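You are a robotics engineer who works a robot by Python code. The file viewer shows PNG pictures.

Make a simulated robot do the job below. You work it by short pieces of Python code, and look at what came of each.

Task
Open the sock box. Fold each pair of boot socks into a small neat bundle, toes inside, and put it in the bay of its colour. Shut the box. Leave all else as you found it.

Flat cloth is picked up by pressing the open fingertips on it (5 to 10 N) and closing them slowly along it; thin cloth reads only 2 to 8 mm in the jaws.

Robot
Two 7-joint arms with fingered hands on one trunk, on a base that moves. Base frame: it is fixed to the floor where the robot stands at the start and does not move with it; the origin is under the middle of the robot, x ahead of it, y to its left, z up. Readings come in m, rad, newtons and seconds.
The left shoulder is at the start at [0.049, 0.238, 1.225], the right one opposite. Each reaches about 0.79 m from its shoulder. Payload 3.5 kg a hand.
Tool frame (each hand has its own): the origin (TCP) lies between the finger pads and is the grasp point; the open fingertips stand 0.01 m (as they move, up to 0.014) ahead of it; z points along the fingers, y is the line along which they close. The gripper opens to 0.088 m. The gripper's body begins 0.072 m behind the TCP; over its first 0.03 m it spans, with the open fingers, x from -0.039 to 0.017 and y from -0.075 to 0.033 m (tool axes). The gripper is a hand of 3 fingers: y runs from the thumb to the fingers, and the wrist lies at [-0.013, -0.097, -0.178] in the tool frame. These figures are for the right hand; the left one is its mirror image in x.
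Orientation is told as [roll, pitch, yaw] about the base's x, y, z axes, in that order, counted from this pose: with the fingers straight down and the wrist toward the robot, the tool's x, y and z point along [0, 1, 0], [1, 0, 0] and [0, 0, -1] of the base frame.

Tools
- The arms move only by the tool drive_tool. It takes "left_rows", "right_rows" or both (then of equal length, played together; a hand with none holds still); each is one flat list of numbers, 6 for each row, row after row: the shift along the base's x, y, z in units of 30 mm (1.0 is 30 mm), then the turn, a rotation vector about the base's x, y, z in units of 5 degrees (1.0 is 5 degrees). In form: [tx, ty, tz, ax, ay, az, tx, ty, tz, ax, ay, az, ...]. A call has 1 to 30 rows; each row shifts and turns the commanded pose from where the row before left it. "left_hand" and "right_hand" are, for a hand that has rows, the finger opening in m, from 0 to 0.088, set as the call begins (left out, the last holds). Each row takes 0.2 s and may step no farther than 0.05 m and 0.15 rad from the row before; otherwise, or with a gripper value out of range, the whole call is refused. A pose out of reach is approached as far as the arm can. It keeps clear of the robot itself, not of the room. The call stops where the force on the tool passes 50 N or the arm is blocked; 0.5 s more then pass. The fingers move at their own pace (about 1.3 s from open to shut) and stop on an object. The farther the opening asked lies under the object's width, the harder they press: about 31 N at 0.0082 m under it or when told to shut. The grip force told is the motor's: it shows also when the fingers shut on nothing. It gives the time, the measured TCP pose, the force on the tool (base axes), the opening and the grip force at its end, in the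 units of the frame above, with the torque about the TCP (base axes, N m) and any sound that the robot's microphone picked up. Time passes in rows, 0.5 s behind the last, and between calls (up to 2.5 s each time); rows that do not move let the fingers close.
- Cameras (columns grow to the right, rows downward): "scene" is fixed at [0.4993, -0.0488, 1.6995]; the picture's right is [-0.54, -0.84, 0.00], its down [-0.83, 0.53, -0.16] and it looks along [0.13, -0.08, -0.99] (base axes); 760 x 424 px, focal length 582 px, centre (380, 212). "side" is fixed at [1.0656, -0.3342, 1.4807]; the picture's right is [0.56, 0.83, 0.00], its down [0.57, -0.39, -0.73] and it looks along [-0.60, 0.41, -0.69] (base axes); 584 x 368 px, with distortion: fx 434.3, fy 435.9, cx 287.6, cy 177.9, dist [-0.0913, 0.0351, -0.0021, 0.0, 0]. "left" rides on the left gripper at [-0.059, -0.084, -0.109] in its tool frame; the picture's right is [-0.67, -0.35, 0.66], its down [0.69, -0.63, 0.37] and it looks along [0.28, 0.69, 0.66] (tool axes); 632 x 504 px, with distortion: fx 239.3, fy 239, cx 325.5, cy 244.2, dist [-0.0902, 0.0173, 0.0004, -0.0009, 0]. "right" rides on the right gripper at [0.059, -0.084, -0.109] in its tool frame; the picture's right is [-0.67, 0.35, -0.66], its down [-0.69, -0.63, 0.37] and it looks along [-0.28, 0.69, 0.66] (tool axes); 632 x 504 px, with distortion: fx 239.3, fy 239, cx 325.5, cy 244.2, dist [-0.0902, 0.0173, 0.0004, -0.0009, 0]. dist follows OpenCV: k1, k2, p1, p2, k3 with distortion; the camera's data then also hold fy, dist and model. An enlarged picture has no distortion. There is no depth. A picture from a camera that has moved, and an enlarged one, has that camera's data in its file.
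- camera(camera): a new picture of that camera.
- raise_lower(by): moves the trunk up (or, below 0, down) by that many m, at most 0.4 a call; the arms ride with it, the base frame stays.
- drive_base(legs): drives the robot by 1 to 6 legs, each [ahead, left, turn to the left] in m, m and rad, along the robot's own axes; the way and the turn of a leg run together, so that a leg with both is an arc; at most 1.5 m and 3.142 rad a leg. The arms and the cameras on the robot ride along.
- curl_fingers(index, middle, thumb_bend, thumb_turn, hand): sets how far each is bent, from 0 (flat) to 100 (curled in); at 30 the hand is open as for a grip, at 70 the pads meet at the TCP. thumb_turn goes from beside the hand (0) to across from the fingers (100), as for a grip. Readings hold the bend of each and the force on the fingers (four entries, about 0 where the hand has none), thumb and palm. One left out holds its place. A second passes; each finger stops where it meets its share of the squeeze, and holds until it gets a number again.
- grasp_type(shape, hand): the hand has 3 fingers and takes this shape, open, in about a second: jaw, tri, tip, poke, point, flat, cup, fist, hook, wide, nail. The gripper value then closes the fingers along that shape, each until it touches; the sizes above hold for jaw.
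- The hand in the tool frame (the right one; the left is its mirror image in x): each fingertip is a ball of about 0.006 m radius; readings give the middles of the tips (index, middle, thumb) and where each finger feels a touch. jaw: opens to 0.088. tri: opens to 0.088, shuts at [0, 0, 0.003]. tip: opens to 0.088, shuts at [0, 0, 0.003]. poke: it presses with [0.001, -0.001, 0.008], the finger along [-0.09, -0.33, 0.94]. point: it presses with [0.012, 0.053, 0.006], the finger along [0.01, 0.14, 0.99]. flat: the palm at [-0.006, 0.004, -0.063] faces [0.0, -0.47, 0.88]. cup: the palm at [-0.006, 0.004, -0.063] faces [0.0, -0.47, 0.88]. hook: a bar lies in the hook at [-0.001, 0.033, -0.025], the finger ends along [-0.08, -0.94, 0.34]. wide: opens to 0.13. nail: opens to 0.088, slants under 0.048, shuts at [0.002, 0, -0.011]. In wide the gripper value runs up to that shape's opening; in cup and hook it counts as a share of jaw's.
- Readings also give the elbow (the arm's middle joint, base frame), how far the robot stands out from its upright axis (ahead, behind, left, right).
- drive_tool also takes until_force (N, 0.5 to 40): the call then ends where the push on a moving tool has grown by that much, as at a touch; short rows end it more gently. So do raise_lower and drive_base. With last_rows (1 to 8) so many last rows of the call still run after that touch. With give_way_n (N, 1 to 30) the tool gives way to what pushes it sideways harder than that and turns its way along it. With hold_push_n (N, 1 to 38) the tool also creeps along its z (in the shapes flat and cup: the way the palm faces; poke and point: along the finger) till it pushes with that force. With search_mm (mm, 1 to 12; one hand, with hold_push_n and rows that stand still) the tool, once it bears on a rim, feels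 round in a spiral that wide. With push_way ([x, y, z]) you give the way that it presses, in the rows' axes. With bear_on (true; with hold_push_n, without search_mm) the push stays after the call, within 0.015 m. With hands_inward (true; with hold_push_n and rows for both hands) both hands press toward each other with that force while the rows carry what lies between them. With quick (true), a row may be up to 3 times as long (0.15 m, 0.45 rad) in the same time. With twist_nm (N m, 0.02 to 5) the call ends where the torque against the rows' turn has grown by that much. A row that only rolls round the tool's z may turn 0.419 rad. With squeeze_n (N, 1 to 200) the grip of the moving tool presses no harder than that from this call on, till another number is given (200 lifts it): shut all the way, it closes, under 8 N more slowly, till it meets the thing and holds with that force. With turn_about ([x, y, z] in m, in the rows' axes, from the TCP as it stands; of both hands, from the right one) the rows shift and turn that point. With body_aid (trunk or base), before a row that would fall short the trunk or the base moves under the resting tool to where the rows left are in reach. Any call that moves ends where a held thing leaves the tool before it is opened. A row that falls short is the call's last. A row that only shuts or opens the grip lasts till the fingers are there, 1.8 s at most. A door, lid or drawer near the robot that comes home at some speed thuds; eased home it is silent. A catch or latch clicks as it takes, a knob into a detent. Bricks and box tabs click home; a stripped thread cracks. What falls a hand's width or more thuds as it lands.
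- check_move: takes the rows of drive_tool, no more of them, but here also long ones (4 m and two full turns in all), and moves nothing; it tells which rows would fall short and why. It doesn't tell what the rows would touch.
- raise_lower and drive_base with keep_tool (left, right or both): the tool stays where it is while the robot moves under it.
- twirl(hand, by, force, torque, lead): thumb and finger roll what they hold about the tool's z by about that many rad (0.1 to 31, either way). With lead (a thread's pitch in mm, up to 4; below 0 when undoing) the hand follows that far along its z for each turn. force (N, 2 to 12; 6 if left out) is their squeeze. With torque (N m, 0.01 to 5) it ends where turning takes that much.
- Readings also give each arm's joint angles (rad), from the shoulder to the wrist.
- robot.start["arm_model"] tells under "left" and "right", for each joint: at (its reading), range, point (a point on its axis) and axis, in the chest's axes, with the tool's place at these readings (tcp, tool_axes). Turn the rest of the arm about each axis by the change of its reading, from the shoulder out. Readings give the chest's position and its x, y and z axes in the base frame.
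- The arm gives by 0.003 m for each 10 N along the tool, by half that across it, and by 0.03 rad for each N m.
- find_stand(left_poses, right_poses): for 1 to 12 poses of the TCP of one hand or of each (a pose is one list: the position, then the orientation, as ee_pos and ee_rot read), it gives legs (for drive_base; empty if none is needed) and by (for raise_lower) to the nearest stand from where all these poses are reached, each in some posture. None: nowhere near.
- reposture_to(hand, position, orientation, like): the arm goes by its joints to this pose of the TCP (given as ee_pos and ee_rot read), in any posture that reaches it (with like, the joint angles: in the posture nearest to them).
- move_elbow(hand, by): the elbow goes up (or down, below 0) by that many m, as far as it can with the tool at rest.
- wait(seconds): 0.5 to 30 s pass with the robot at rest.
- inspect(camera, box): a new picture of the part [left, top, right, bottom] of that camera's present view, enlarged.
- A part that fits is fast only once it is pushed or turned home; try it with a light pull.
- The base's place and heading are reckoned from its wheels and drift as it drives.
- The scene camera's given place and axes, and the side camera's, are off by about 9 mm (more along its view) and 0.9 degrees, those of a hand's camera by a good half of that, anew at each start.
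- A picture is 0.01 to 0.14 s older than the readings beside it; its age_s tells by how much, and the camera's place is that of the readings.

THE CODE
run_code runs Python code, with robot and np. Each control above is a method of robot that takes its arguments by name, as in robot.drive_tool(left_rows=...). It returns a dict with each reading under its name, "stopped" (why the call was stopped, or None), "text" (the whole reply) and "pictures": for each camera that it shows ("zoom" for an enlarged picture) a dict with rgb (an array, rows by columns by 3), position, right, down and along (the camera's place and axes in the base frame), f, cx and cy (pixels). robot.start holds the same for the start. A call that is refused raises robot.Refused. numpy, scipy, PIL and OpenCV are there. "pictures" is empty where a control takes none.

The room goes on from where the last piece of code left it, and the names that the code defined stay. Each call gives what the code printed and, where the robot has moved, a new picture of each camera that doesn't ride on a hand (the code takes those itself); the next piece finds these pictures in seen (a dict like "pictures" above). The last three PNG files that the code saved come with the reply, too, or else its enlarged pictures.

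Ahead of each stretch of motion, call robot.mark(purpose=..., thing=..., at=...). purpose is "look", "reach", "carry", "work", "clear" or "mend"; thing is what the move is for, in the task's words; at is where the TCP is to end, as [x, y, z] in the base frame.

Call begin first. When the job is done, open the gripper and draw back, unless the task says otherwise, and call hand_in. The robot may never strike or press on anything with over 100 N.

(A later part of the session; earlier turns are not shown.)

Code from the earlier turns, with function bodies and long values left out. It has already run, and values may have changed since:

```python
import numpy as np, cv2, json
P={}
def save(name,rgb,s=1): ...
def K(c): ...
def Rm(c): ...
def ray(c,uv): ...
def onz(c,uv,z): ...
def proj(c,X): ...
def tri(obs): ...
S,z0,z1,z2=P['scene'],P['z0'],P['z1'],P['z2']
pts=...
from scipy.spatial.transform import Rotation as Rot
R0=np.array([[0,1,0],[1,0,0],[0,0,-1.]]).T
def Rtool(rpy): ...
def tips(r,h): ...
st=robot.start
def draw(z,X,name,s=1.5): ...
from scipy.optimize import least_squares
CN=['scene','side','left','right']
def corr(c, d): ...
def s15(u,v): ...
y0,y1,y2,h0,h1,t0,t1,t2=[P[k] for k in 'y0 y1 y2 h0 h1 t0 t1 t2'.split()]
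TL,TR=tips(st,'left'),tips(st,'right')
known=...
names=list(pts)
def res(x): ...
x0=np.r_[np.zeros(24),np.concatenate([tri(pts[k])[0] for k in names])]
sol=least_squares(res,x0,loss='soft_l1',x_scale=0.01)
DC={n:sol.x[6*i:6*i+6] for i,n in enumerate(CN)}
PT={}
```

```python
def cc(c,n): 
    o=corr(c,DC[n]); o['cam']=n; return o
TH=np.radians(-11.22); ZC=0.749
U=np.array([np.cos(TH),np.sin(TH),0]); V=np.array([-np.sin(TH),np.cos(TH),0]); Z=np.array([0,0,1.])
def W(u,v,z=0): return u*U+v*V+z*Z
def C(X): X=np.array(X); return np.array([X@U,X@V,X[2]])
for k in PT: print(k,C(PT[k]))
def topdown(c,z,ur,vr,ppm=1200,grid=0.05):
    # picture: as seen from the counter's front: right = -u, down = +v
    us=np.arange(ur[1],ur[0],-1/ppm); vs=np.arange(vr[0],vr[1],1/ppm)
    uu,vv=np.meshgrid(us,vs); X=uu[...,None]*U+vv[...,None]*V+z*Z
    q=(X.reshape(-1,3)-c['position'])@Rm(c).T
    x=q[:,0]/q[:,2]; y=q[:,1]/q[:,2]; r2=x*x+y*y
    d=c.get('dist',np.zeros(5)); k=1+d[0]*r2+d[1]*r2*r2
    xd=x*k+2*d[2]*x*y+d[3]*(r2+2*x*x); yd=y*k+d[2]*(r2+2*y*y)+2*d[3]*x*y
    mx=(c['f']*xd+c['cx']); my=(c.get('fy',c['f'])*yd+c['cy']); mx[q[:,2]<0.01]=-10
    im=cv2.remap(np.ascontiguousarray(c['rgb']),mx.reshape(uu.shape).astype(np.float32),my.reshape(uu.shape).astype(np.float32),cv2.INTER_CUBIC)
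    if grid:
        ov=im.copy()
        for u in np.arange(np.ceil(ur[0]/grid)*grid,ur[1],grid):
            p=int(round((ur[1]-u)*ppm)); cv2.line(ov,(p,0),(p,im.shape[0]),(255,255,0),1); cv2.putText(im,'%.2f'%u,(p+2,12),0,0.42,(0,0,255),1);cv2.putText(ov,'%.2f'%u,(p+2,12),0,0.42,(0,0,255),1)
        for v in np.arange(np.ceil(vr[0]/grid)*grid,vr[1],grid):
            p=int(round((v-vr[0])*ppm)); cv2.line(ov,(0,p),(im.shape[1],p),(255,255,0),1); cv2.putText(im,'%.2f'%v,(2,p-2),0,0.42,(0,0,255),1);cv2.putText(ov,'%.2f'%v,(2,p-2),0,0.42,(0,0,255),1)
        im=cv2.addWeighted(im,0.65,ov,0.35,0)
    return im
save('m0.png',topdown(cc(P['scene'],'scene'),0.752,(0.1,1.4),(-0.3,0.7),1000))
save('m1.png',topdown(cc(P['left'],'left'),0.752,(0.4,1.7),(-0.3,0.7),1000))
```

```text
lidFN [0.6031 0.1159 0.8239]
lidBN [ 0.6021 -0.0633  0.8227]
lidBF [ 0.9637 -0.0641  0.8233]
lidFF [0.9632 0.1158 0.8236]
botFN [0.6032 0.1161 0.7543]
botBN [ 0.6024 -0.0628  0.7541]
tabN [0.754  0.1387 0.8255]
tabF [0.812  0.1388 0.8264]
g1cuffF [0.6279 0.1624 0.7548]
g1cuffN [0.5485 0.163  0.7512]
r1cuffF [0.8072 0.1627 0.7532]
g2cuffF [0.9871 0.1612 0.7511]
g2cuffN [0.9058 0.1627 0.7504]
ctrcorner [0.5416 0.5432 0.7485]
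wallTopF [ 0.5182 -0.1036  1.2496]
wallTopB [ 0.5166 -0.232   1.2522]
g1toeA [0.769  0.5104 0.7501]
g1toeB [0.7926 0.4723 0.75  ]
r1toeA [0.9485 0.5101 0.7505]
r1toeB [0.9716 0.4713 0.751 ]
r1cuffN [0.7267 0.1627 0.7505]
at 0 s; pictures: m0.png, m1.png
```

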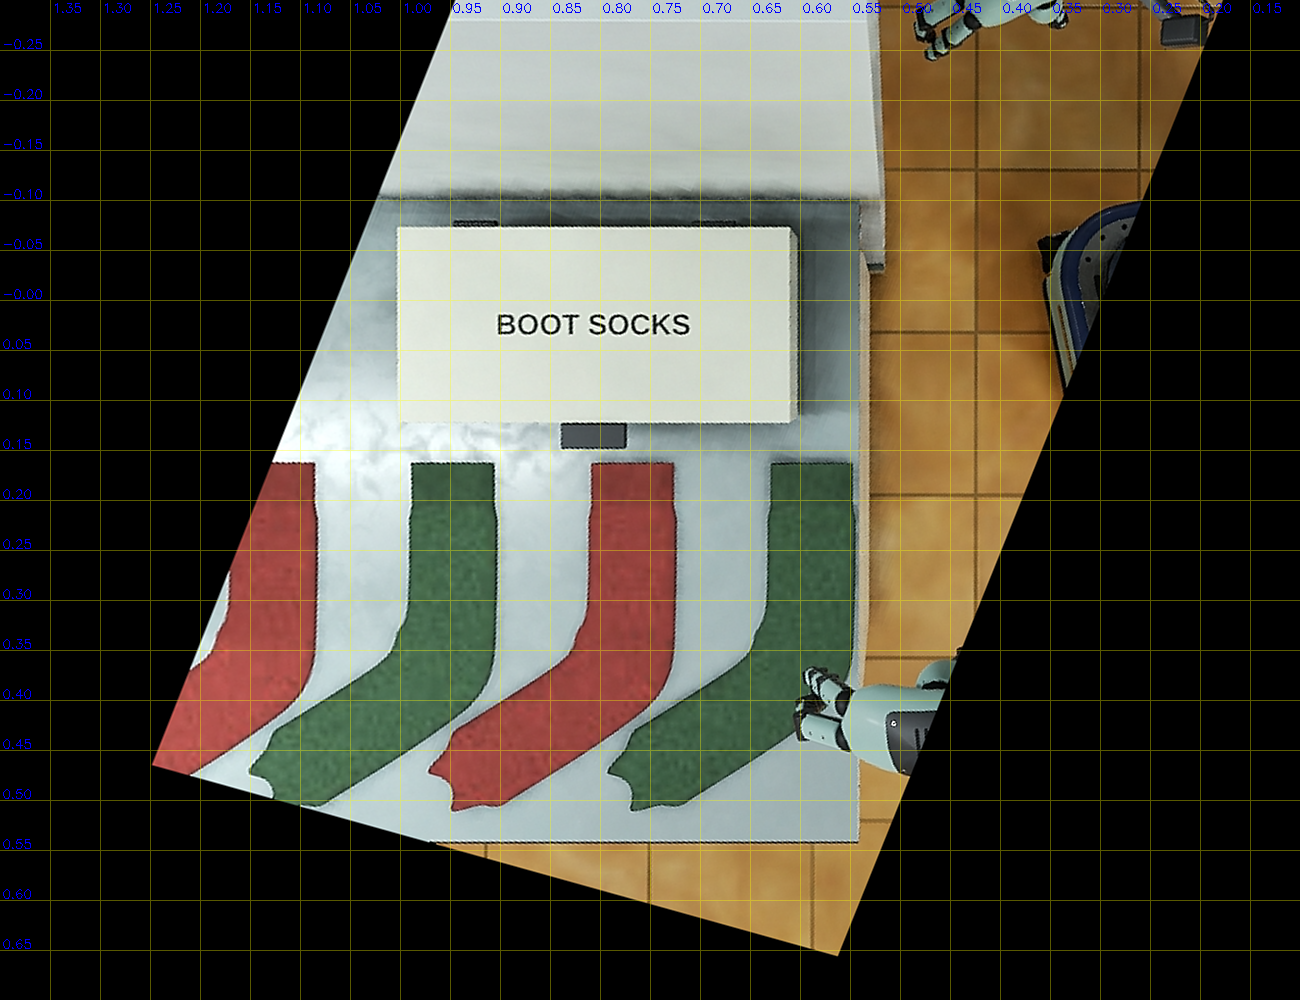

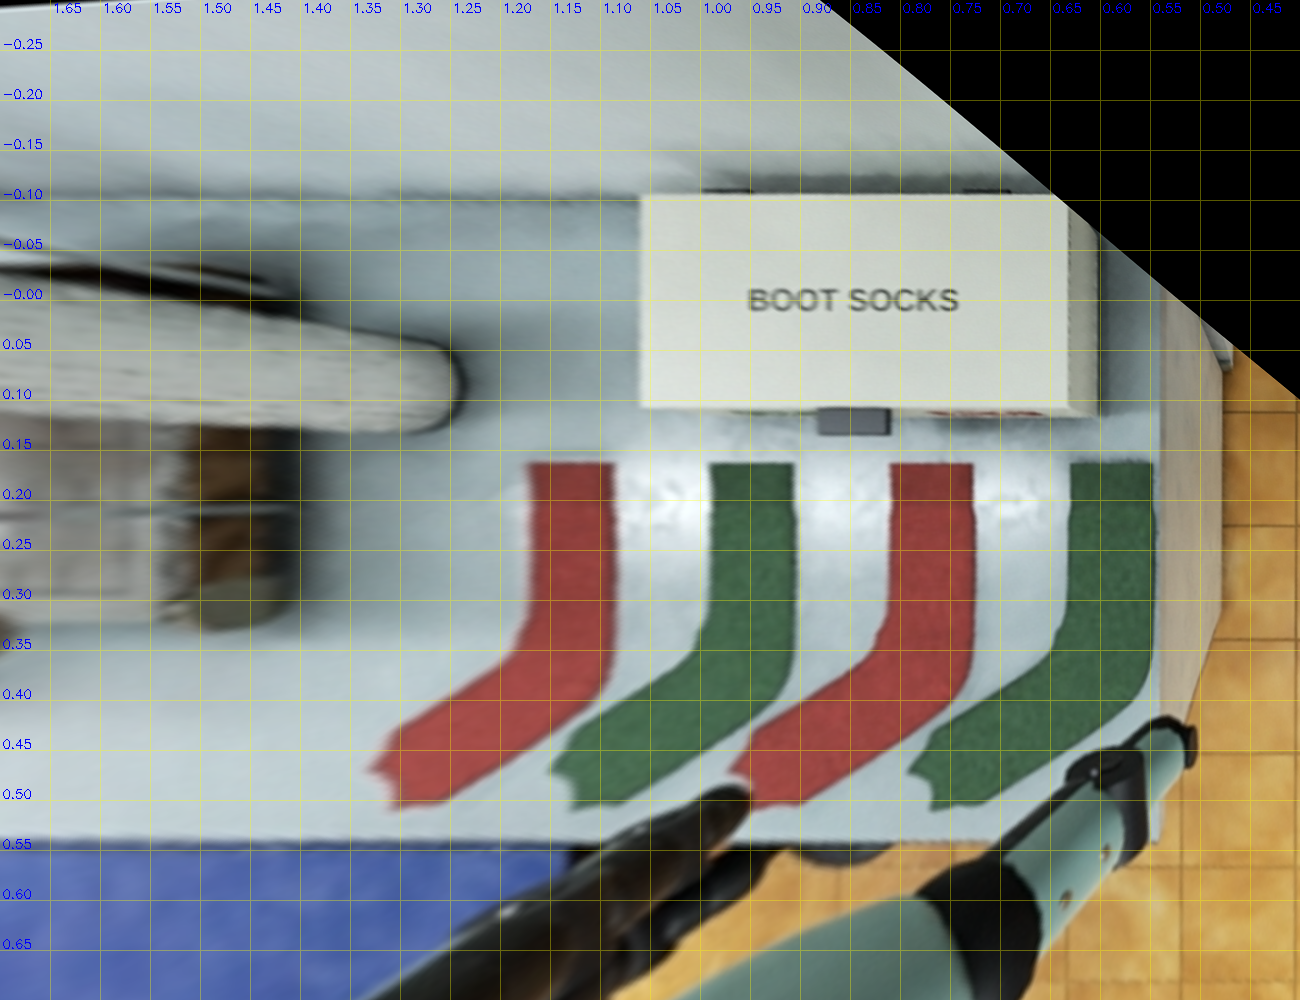

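```python
for n,(c,b) in enumerate([('left',[190,70,370,300]),('left',[100,180,400,504]),('side',[380,0,584,200])]):
    r=robot.inspect(camera=c,box=b); z=r['pictures']['zoom']; P['w%d'%n]=z
    save('w%d.png'%n,z['rgb'],1.7)
```

```text
at 0 s; pictures: w0.png, w1.png, w2.png
```

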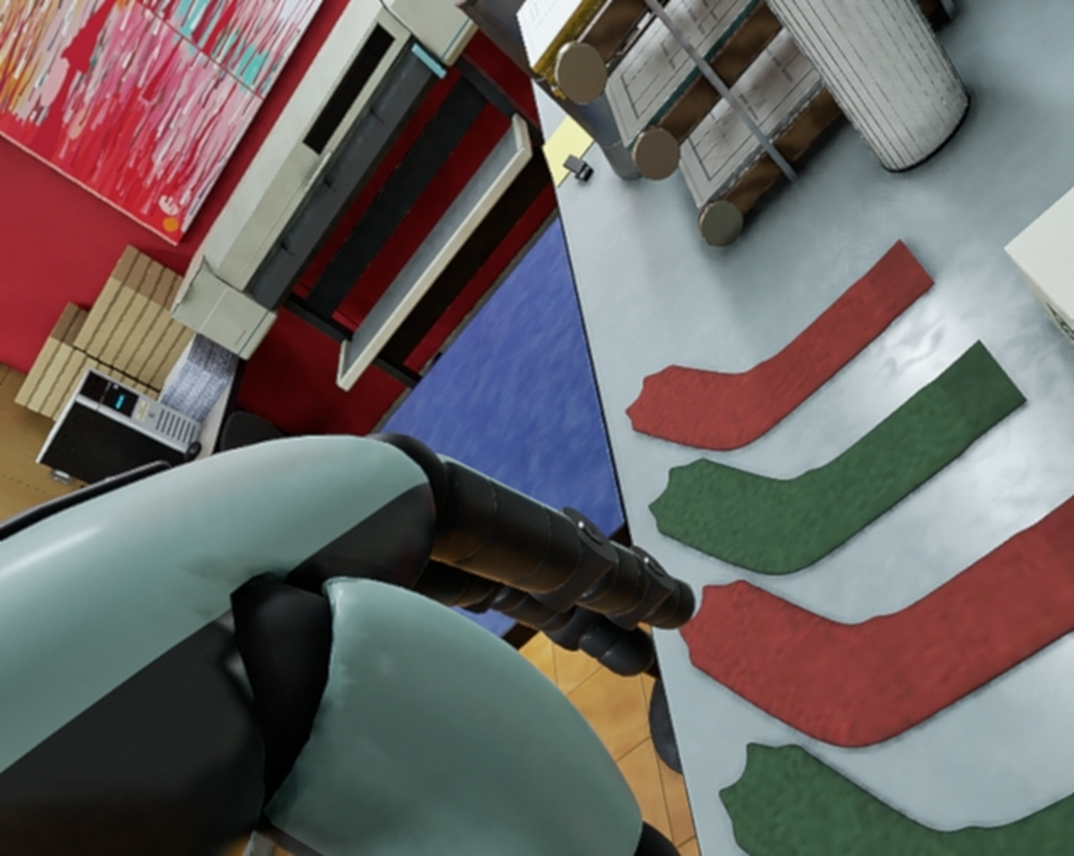

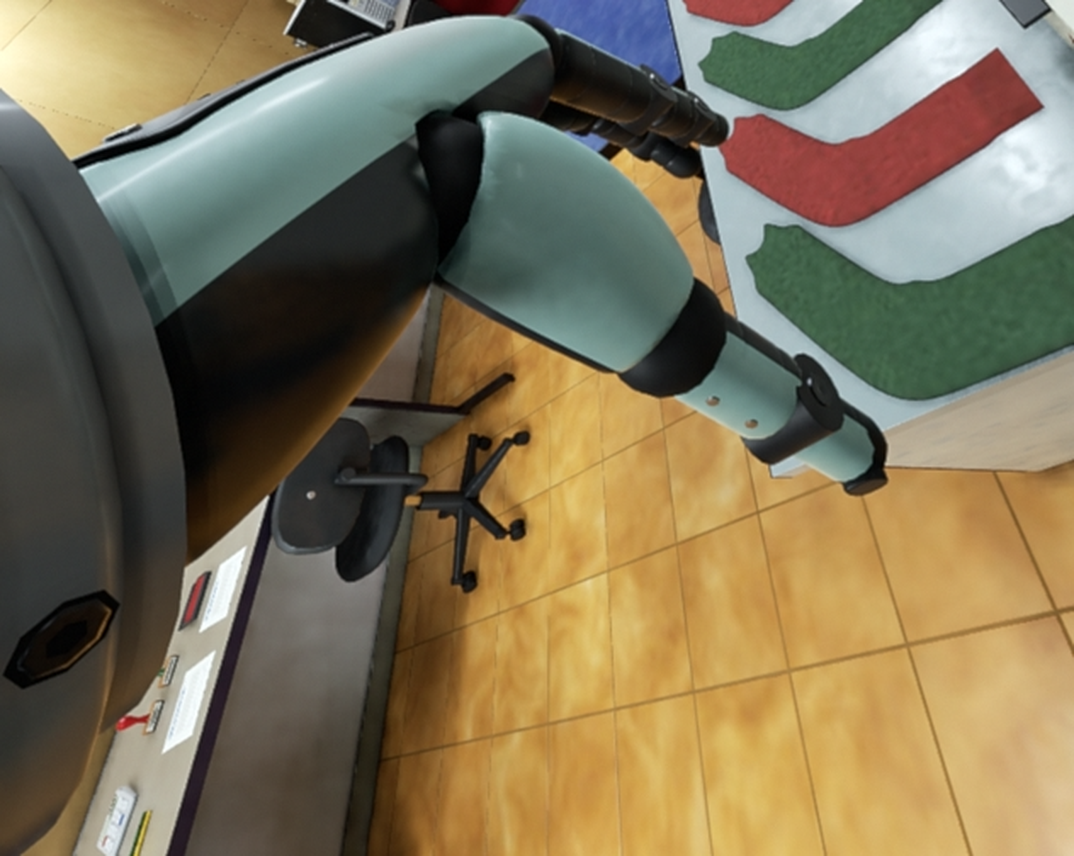

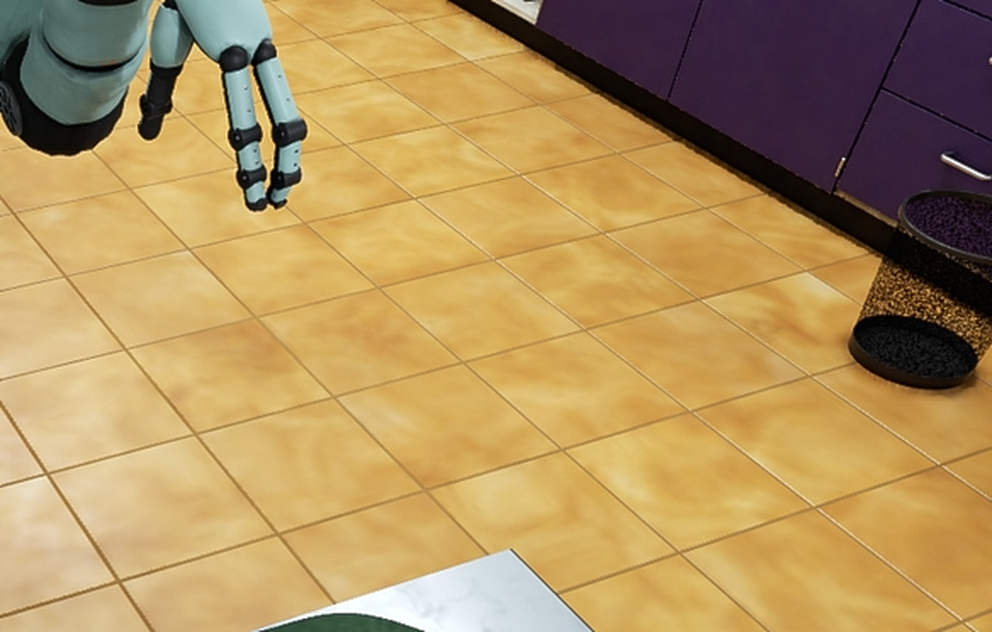

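```python
save('m0.png',topdown(cc(P['left'],'left'),0.0,(-0.6,3.4),(-0.6,2.6),300,0.25))
save('m1.png',topdown(cc(P['side'],'side'),0.0,(-2.4,1.6),(-0.6,2.6),300,0.25))
save('m2.png',topdown(cc(P['right'],'right'),0.0,(-1,2),(-1.5,1.2),400,0.25))
```

```text
at 0 s; pictures: m0.png, m1.png, m2.png
```

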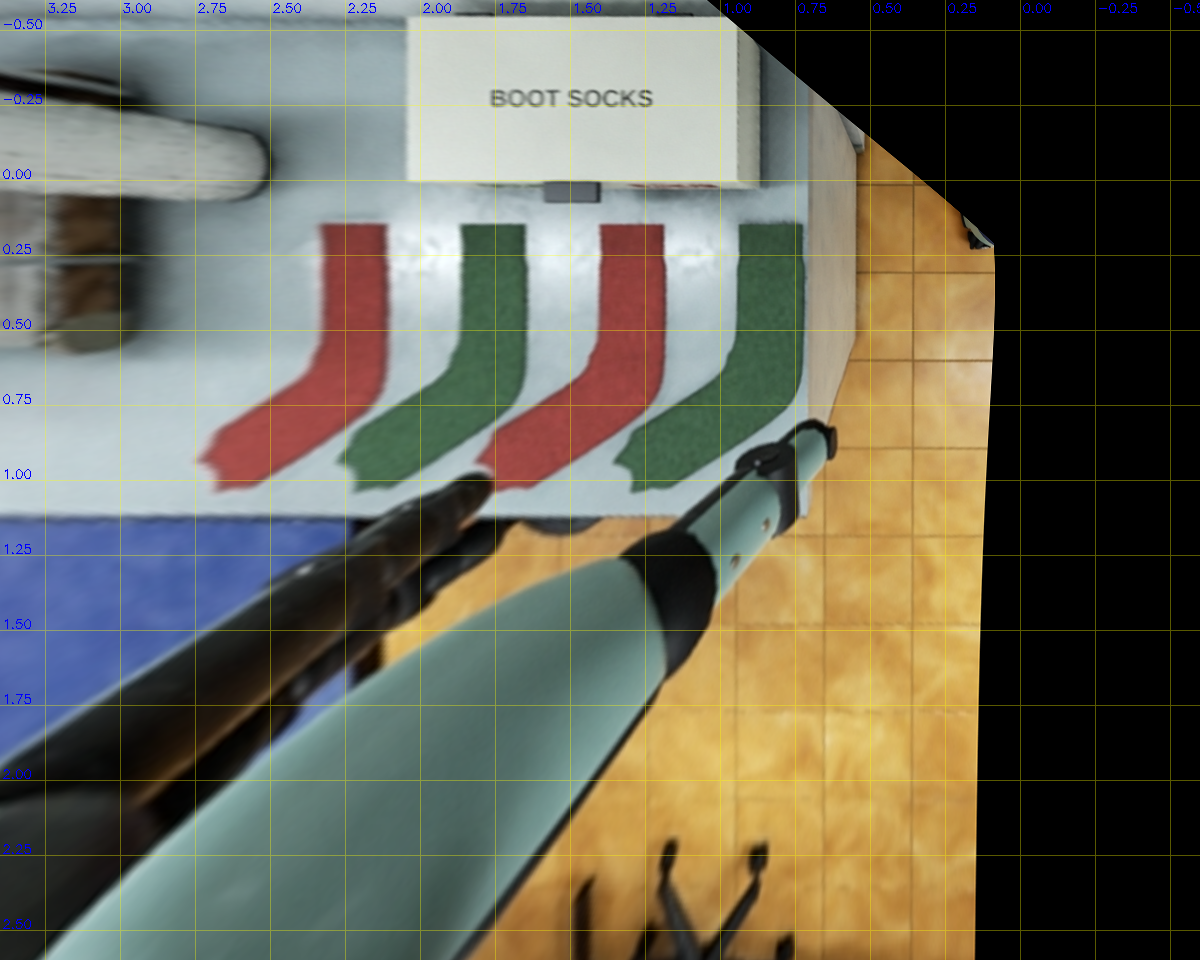

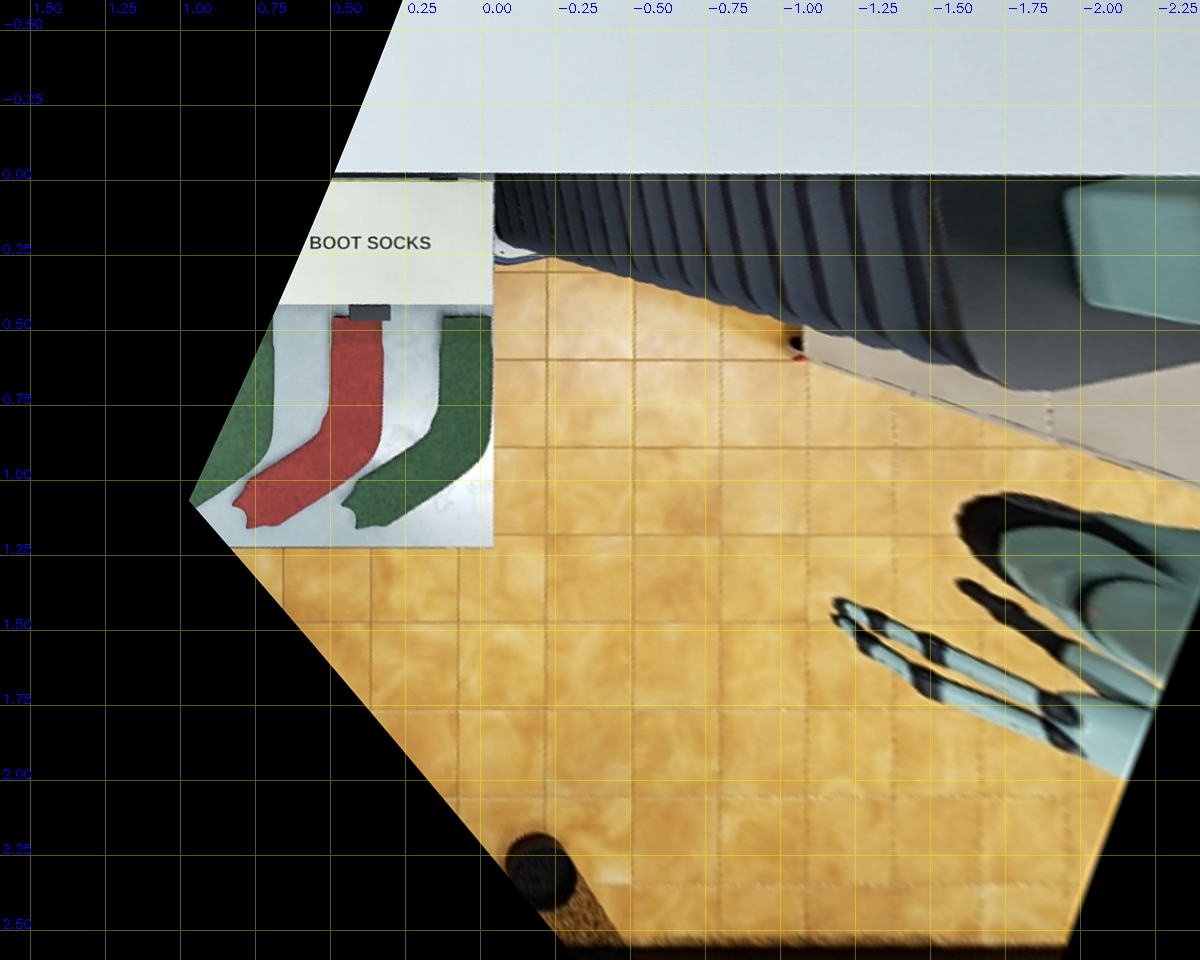

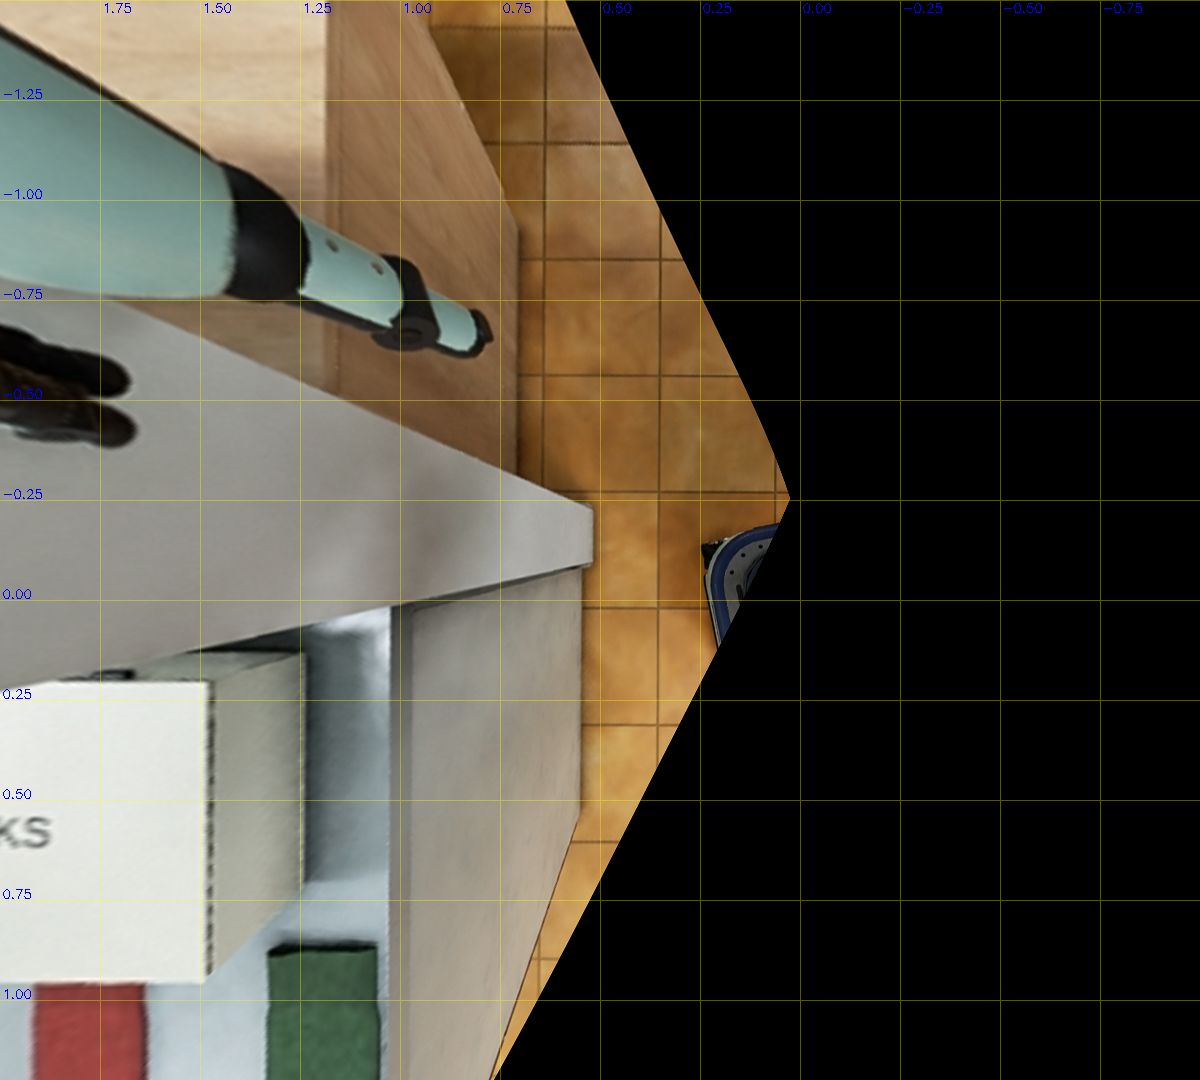

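```python
for x,z,rot in [(0.62,0.76,[0,0,0]),(0.68,0.76,[0,0,0]),(0.72,0.76,[0,0,0]),(0.76,0.76,[0,0,0]),(0.8,0.8,[0,0,0]),(0.8,0.8,[0,-0.5,0]),(0.85,0.8,[0,-0.7,0]),(0.9,1.0,[0,-1.0,0]),(1.2,0.76,[0,0,0]),(1.2,1.0,[0,-1.0,0])]:
    r=robot.find_stand(left_poses=[[x,0.24,z]+rot])
    print(x,z,rot,r['text'].replace('\n',' | '))
r=robot.inspect(camera='scene',box=[0,130,80,230]); save('w0.png',r['pictures']['zoom']['rgb'])
r=robot.inspect(camera='left',box=[290,230,350,300]); P['dk']=r['pictures']['zoom']; save('w1.png',r['pictures']['zoom']['rgb'])
r=robot.inspect(camera='left',box=[420,130,530,250]); P['lab']=r['pictures']['zoom']; save('w2.png',r['pictures']['zoom']['rgb'],1.5)
```

```text
0.62 0.76 [0, 0, 0] legs: [] | by: -0.1
0.68 0.76 [0, 0, 0] legs: [] | by: -0.2
0.72 0.76 [0, 0, 0] legs: [[0.075, 0.0, 0.0]] | by: -0.2
0.76 0.76 [0, 0, 0] legs: [[0.075, 0.0, 0.0]] | by: -0.2
0.8 0.8 [0, 0, 0] legs: [[0.15, 0.0, 0.0]] | by: -0.2
0.8 0.8 [0, -0.5, 0] legs: [[0.075, 0.0, 0.0]] | by: -0.2
0.85 0.8 [0, -0.7, 0] legs: [[0.075, 0.0, 0.0]] | by: -0.2
0.9 1.0 [0, -1.0, 0] legs: [[0.225, 0.0, 0.0]] | by: 0.0
1.2 0.76 [0, 0, 0] legs: [[0.6, 0.675, 0.0], [0.0, 0.0, -1.571]] | by: -0.1
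1.2 1.0 [0, -1.0, 0] legs: [[0.3, 0.075, 0.0], [0.0, 0.0, -0.262]] | by: -0.2
at 0 s; pictures: scene, side, w0.png, w1.png, w2.png
```

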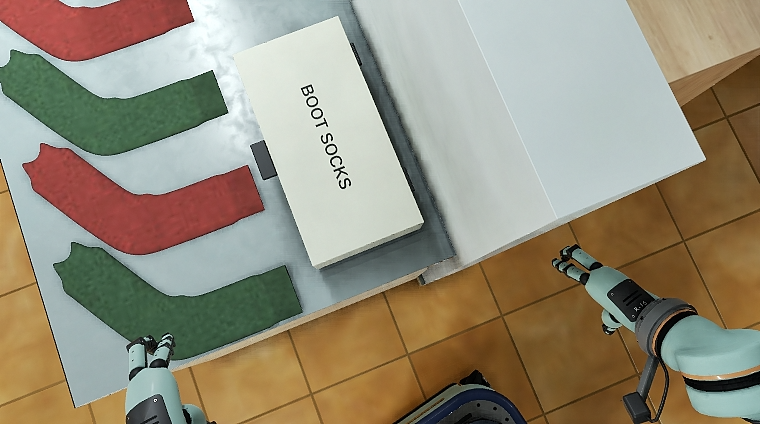

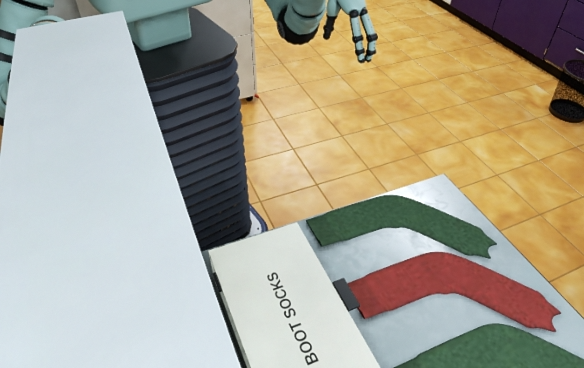

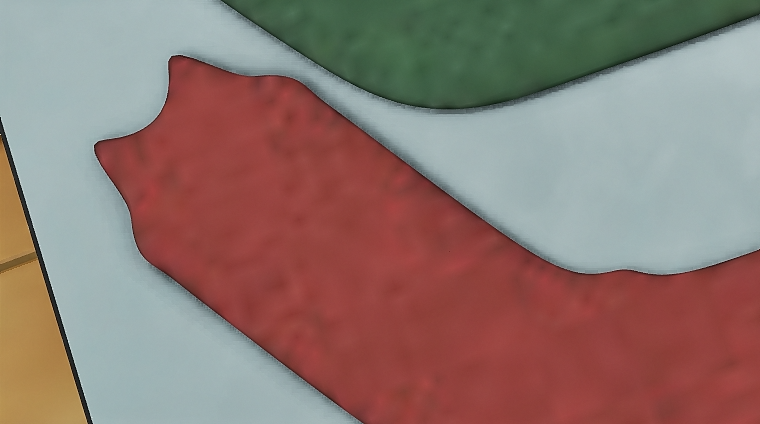

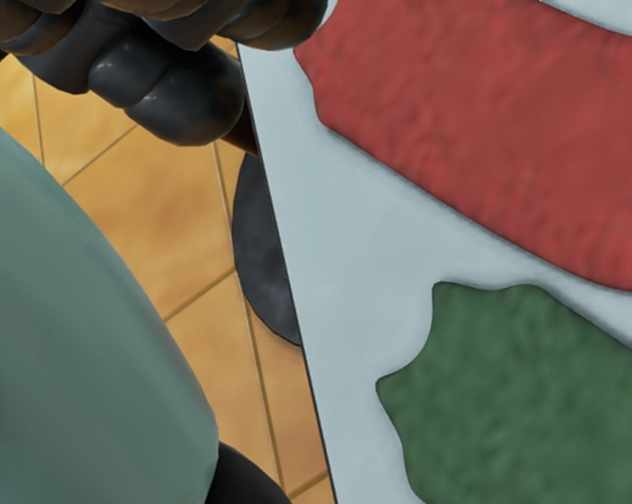

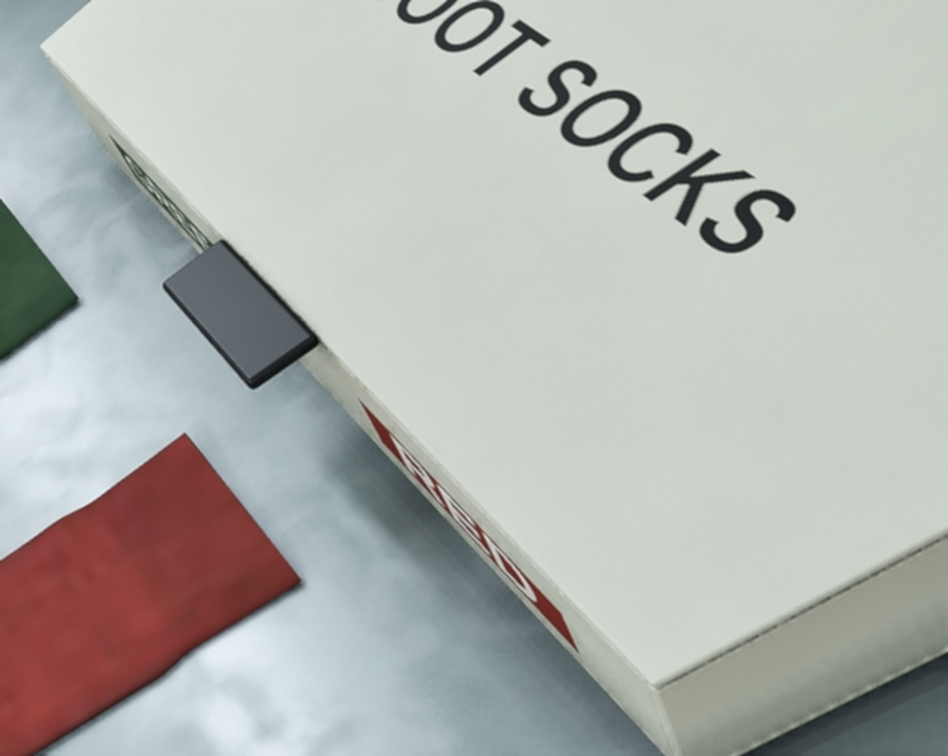

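```python
r=robot.inspect(camera='scene',box=[380,350,540,424]); P['b0']=r['pictures']['zoom']; save('w0.png',r['pictures']['zoom']['rgb'])
r=robot.inspect(camera='right',box=[0,310,130,490]); P['b1']=r['pictures']['zoom']; save('w1.png',r['pictures']['zoom']['rgb'])
r=robot.inspect(camera='left',box=[560,420,632,504]); P['b2']=r['pictures']['zoom']; save('w2.png',r['pictures']['zoom']['rgb'])
AM=robot.start['arm_model']
def fk(h,q,full=False):
    m=AM[h]; T=np.eye(4); pts_=[]; ax=[]
    for i in range(7):
        a=np.array(m['axis'][i]); a=a/np.linalg.norm(a); p=np.array(m['point'][i])
        pts_.append(T[:3,:3]@p+T[:3,3]); ax.append(T[:3,:3]@a)
        R=Rot.from_rotvec(a*(q[i]-m['at'][i])).as_matrix(); E=np.eye(4);E[:3,:3]=R;E[:3,3]=p-R@p
        T=T@E
    p=T[:3,:3]@np.array(m['tcp'])+T[:3,3]; R=T[:3,:3]@np.array(m['tool_axes']).T
    return (p,R,np.array(pts_),np.array(ax)) if full else (p,R)
for h in ['left','right']:
    p,R,pp,ax=fk(h,st[h+'_joint angles'],True); Rc=np.array(st['chest axes']).T
    print(np.array(st['chest position'])+Rc@p, st[h+'_ee_pos']); print(np.array(st['chest position'])+pp@Rc.T)
    print(np.linalg.norm(np.diff(pp,axis=0),axis=1), (pp-p)@R)
```

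```text
[0.5409 0.1413 1.1302] [0.5431, 0.1406, 1.1254]
[[0.0313 0.1734 1.2183]
 [0.0489 0.2381 1.2261]
 [0.12   0.2327 1.1708]
 [0.3032 0.214  1.0641]
 [0.3657 0.1927 1.1336]
 [0.4434 0.1541 1.3076]
 [0.4767 0.1541 1.2639]]
[0.0675 0.0903 0.2128 0.0959 0.1944 0.055 ] [[ 0.0317 -0.5094 -0.09  ]
 [ 0.0964 -0.4918 -0.0977]
 [ 0.091  -0.4209 -0.0421]
 [ 0.0724 -0.2381  0.0652]
 [ 0.0513 -0.1753 -0.0041]
 [ 0.0127 -0.0969 -0.1778]
 [ 0.0127 -0.0638 -0.1339]]
[ 0.3789 -0.2698  0.9748] [0.3806, -0.2717, 0.9699]
[[ 0.0313 -0.1726  1.2183]
 [ 0.0346 -0.2399  1.2183]
 [ 0.044  -0.2882  1.1426]
 [ 0.0943 -0.3994  0.9683]
 [ 0.1704 -0.3683  1.0178]
 [ 0.2816 -0.2829  1.1524]
 [ 0.3149 -0.2829  1.1085]]
[0.0674 0.0903 0.2128 0.096  0.1944 0.0551] [[ 0.0977 -0.3472 -0.2439]
 [ 0.0304 -0.3439 -0.2441]
 [-0.0181 -0.3346 -0.1685]
 [-0.1299 -0.2845  0.0056]
 [-0.0985 -0.2084 -0.0437]
 [-0.0127 -0.0969 -0.1778]
 [-0.0127 -0.0637 -0.1339]]
at 0 s; pictures: w0.png, w1.png, w2.png
```

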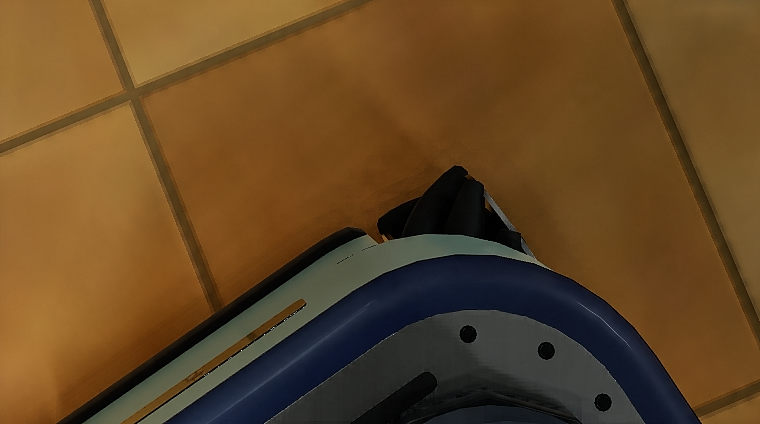

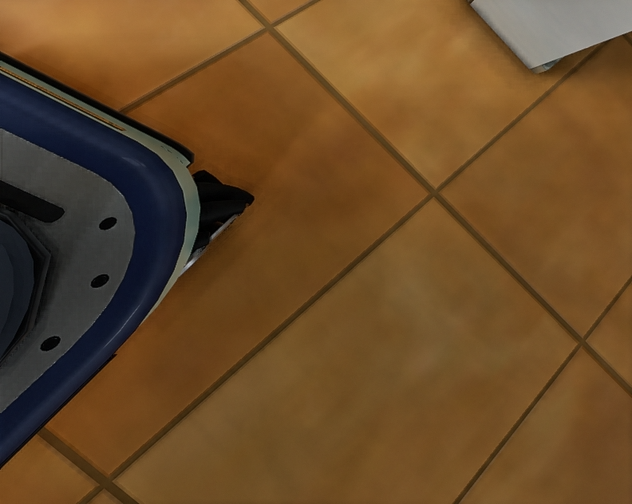

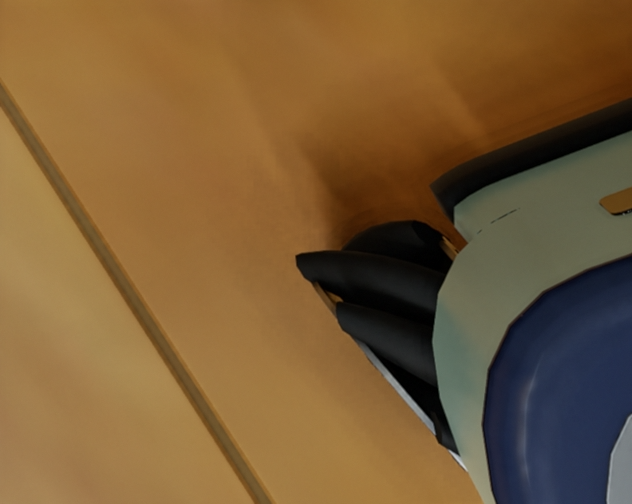

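```python
b0,b1,b2=cc(P['b0'],'scene'),cc(P['b1'],'right'),cc(P['b2'],'left')
print(tri([(b0,(462,167)),(b1,(254,199))]))
print(tri([(b0,(355,227)),(b1,(193,153))]))
print(tri([(b0,(468,334)),(b1,(108,224))]))
print(onz(b2,(297,257),0.07),onz(b2,(432,186),0.07), onz(b0,(640,325),0.2),onz(b1,(60,410),0.2))
def ik(h,p,R,q0,w=0.02):
    lo,hi=np.array(AM[h]['range']).T
    def f(q):
        pp,RR=fk(h,q); return np.r_[pp-p,0.3*Rot.from_matrix(RR@R.T).as_rotvec(),w*0.01*(q-q0)]
    s=least_squares(f,np.clip(q0,lo+0.031,hi-0.031),bounds=(lo+0.03,hi-0.03),max_nfev=60)
    return s.x,np.linalg.norm(s.fun[:3]),np.linalg.norm(s.fun[3:6])/0.3
def rows_to(p0,R0_,p1,R1,n=None,step=0.03,astep=0.1):
    d=np.array(p1)-np.array(p0); rv=Rot.from_matrix(R1@R0_.T).as_rotvec()
    if n is None: n=max(1,int(np.ceil(max(np.linalg.norm(d)/step,np.linalg.norm(rv)/astep))))
    return [list(d/n/0.03)+list(np.degrees(rv)/n/5)]*n
flat=lambda rows:[float(x) for r in rows for x in r]
pl=np.array(st['left_ee_pos']); Rl=Rtool(st['left_ee_rot'])
for x in [0.66,0.70,0.72,0.74]:
    print(x,robot.check_move(left_rows=flat(rows_to(pl,Rl,[x,0.24,0.76],Rl,n=3)))['text'])
```

```text
(array([ 0.2231, -0.1893,  0.0702]), [array([-0.7,  4.8]), array([ 3.8, -1.1])])
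(array([ 0.2353, -0.1177,  0.1094]), [array([-0.3,  5.6]), array([ 4.6, -1.4])])
(array([ 0.1875, -0.1298,  0.258 ]), [array([0.3, 3.8]), array([ 3.8, -1.6])])
[0.2226 0.1848 0.07  ] [0.2283 0.1148 0.07  ] [ 0.1311 -0.2118  0.2   ] [ 0.0844 -0.2033  0.2   ]
0.66 every row is in reach
left fingertips at the last pose, as now bent (base frame): [[0.707, 0.235, 0.76], [0.708, 0.249, 0.759], [0.608, 0.24, 0.761]]
0.7 left hand would fall short: row 3 (row 3: the arm is stretched; short by 0.043 m and 0.0 rad; the last pose is in reach with the trunk moved by -0.1 m; with body_aid the robot looks for a place from which the rows are in reach)
left fingertips at the last pose, as now bent (base frame): [[0.747, 0.235, 0.76], [0.748, 0.249, 0.759], [0.648, 0.24, 0.761]]
0.72 left hand would fall short: row 3 (row 3: the arm is stretched; short by 0.065 m and 0.0 rad; the last pose is in reach with the trunk moved by -0.15 m; with body_aid the robot looks for a place from which the rows are in reach)
left fingertips at the last pose, as now bent (base frame): [[0.767, 0.235, 0.76], [0.768, 0.249, 0.759], [0.668, 0.24, 0.761]]
0.74 left hand would fall short: row 3 (row 3: the arm is stretched; short by 0.087 m and 0.0 rad; the last pose is in reach with the trunk moved by -0.15 m; with body_aid the robot looks for a place from which the rows are in reach)
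left fingertips at the last pose, as now bent (base frame): [[0.787, 0.235, 0.76], [0.788, 0.249, 0.759], [0.688, 0.24, 0.761]]
at 0 s; pictures: scene, side
```

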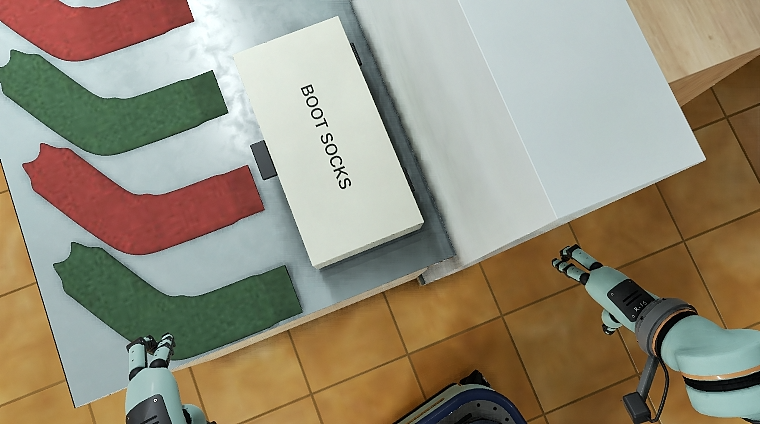

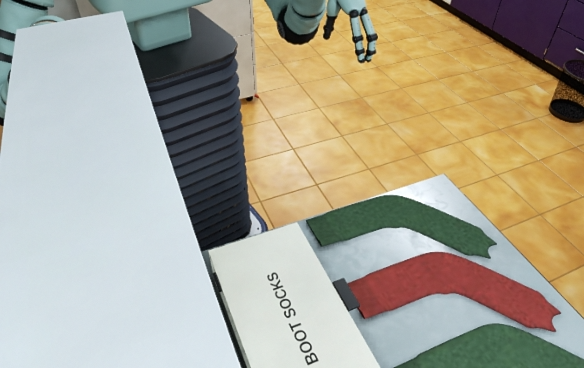

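```python
import re
def short(t):
    t=t.split('\n')[0]
    return t.replace('with body_aid the robot looks for a place from which the rows are in reach','')
for x,z,rot in [(0.76,0.76,0),(0.78,0.76,0),(0.80,0.76,0),(0.83,0.76,0),(0.86,0.76,0),(0.78,0.86,0),(0.80,0.86,-0.3),(0.84,0.86,-0.5),(0.84,1.0,-1.07),(0.87,1.0,-1.07),(0.9,1.0,-1.07),(0.87,0.9,-1.0),(0.9,0.9,-1.0),(0.93,0.9,-1.0)]:
    print(x,z,rot,short(robot.check_move(left_rows=flat(rows_to(pl,Rl,[x,0.24,z],Rtool([0,rot,0]),n=3)))['text']))
```

```text
0.76 0.76 0 left hand would fall short: row 3 (row 3: the arm is stretched; short by 0.11 m and 0.0 rad; the last pose is in reach with the trunk moved by -0.2 m; )
0.78 0.76 0 left hand would fall short: row 3 (row 3: the arm is stretched; short by 0.132 m and 0.0 rad; the last pose is in reach with the trunk moved by -0.25 m; )
0.8 0.76 0 left hand would fall short: row 3 (row 3: the arm is stretched; short by 0.151 m and 0.0 rad; the last pose is in reach with the trunk moved by -0.25 m; )
0.83 0.76 0 left hand would fall short: row 2, 3 (row 2: the arm is stretched; short by 0.023 m and 0.0 rad; the last pose is in reach with the trunk moved by -0.25 m; )
0.86 0.76 0 left hand would fall short: row 2, 3 (row 2: the arm is stretched; short by 0.047 m and 0.0 rad; no clear posture reaches the last pose from here; it does with the base 0.2 m ahead and 0.0 to the left and the trunk moved by -0.15; )
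0.78 0.86 0 left hand would fall short: row 3 (row 3: the arm is stretched; short by 0.086 m and 0.0 rad; the last pose is in reach with the trunk moved by -0.2 m; )
0.8 0.86 -0.3 left hand would fall short: row 3 (row 3: the arm is stretched; short by 0.066 m and 0.052 rad; the last pose is in reach with the trunk moved by -0.15 m; )
0.84 0.86 -0.5 left hand would fall short: row 3 (row 3: the arm is stretched; short by 0.096 m and 0.105 rad; the last pose is in reach with the trunk moved by -0.2 m; )
0.84 1.0 -1.07 left hand would fall short: row 3 (row 3: the arm is stretched; short by 0.045 m and 0.14 rad; the last pose is in reach with the trunk moved by -0.15 m; )
0.87 1.0 -1.07 left hand would fall short: row 3 (row 3: the arm is stretched; short by 0.065 m and 0.192 rad; the last pose is in reach with the trunk moved by -0.2 m; )
0.9 1.0 -1.07 left hand would fall short: row 3 (row 3: the arm is stretched; short by 0.092 m and 0.262 rad; the last pose is in reach with the trunk moved by -0.25 m; )
0.87 0.9 -1.0 left hand would fall short: row 3 (row 3: the arm is stretched; short by 0.1 m and 0.244 rad; the last pose is in reach with the trunk moved by -0.2 m; )
0.9 0.9 -1.0 left hand would fall short: row 3 (row 3: the arm is stretched; short by 0.127 m and 0.297 rad; the last pose is in reach with the trunk moved by -0.25 m; )
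0.93 0.9 -1.0 left hand would fall short: row 3 (row 3: the arm is stretched; short by 0.151 m and 0.314 rad; the last pose is in reach with the trunk moved by -0.25 m; )
at 0 s; pictures: scene, side
```

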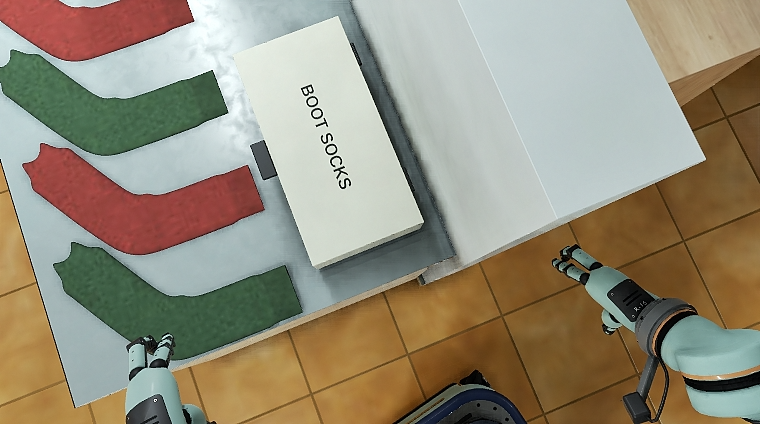

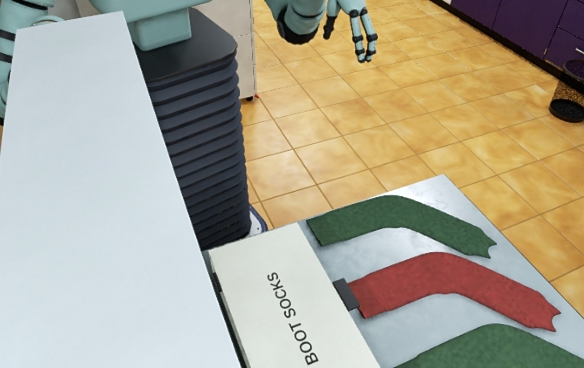

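```python
def leg(p0,p1):
    a=p1[2]-p0[2]; a=(a+np.pi)%(2*np.pi)-np.pi
    d=np.array(p1[:2])-np.array(p0[:2]); c,s=np.cos(p0[2]),np.sin(p0[2]); d=np.array([[c,s],[-s,c]])@d
    M=np.eye(2) if abs(a)<1e-6 else np.array([[np.sin(a),-(1-np.cos(a))],[1-np.cos(a),np.sin(a)]])/a
    return [float(x) for x in np.linalg.solve(M,d)]+[float(a)]
g=list(W(0.22,0.97)[:2])+[TH+np.radians(-38)]
L=leg(st['robot x, y, heading'],g); print(g,L)
robot.mark(purpose='reach',thing='sock box (drive round to the front of the counter)',at=[float(x) for x in W(0.783,0.20,0.85)])
cur=robot.drive_base(legs=[L]); print(cur['text'])
for c in ['left','right']:
    P[c+'1']=robot.camera(camera=c)['pictures'][c]; save(c+'.png',P[c+'1']['rgb'],1.6)
```

```text
[np.float64(0.40453465950718054), np.float64(0.908653789546607), np.float64(-0.8590510578316091)] [-0.009905943755231812, 1.0281381314940028, -0.8560510578316092]
time: 5.2
left_ee_pos: [0.8634, 0.5784, 1.1262]
left_ee_rot: [0.0, 0.003, -0.869]
left_ft_force: [-0.2, -0.5, -0.4]
left_torque: [-0.01, -0.03, 0.01]
left_grip_width: 0.0878
left_grasp_force: 0.1
left_shape: jaw
left_bend: [30.0, 30.0, 30.0, 97.0]
left_finger forces: [0.1, 0.0, 0.1, 0.0, 0.0, 0.0]
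left_fingertips: [[-0.0047, 0.0493, 0.0019], [0.0094, 0.0507, 0.0026], [0.0004, -0.0499, 0.0005]]
left_joint angles: [1.018, 0.075, 0.037, 1.792, 1.3, -2.869, 1.527]
left_elbow: [0.7606, 0.8069, 1.0613]
right_ee_pos: [0.4428, 0.4367, 0.9712]
right_ee_rot: [0.001, 0.003, -0.869]
right_ft_force: [0.9, -0.4, 0.3]
right_torque: [0.01, 0.06, -0.01]
right_grip_width: 0.0878
right_grasp_force: 0.0
right_shape: jaw
right_bend: [30.0, 30.0, 30.0, 97.0]
right_finger forces: [0.0, 0.1, 0.0, 0.1, 0.1, 0.0]
right_fingertips: [[0.0045, 0.0493, 0.0024], [-0.0091, 0.0499, 0.003], [-0.0004, -0.0502, 0.0007]]
right_joint angles: [0.168, 0.571, -0.003, 2.428, 1.251, -2.227, 1.26]
right_elbow: [0.1579, 0.5695, 0.9684]
trunk travel left (down, up): [-0.294, 0.161]
robot x, y, heading: [0.4047, 0.9025, -0.872]
stands out: [0.607, 0.23, 0.307, 0.47]
chest position: [0.4005, 0.9062, 1.2179]
chest axes: [[0.6443, -0.7613, -0.0721], [0.7632, 0.6461, -0.0014], [0.0477, -0.0541, 0.9974]]
cut short: leg 1
at 5 s; pictures: scene, side, left.png, right.png
```

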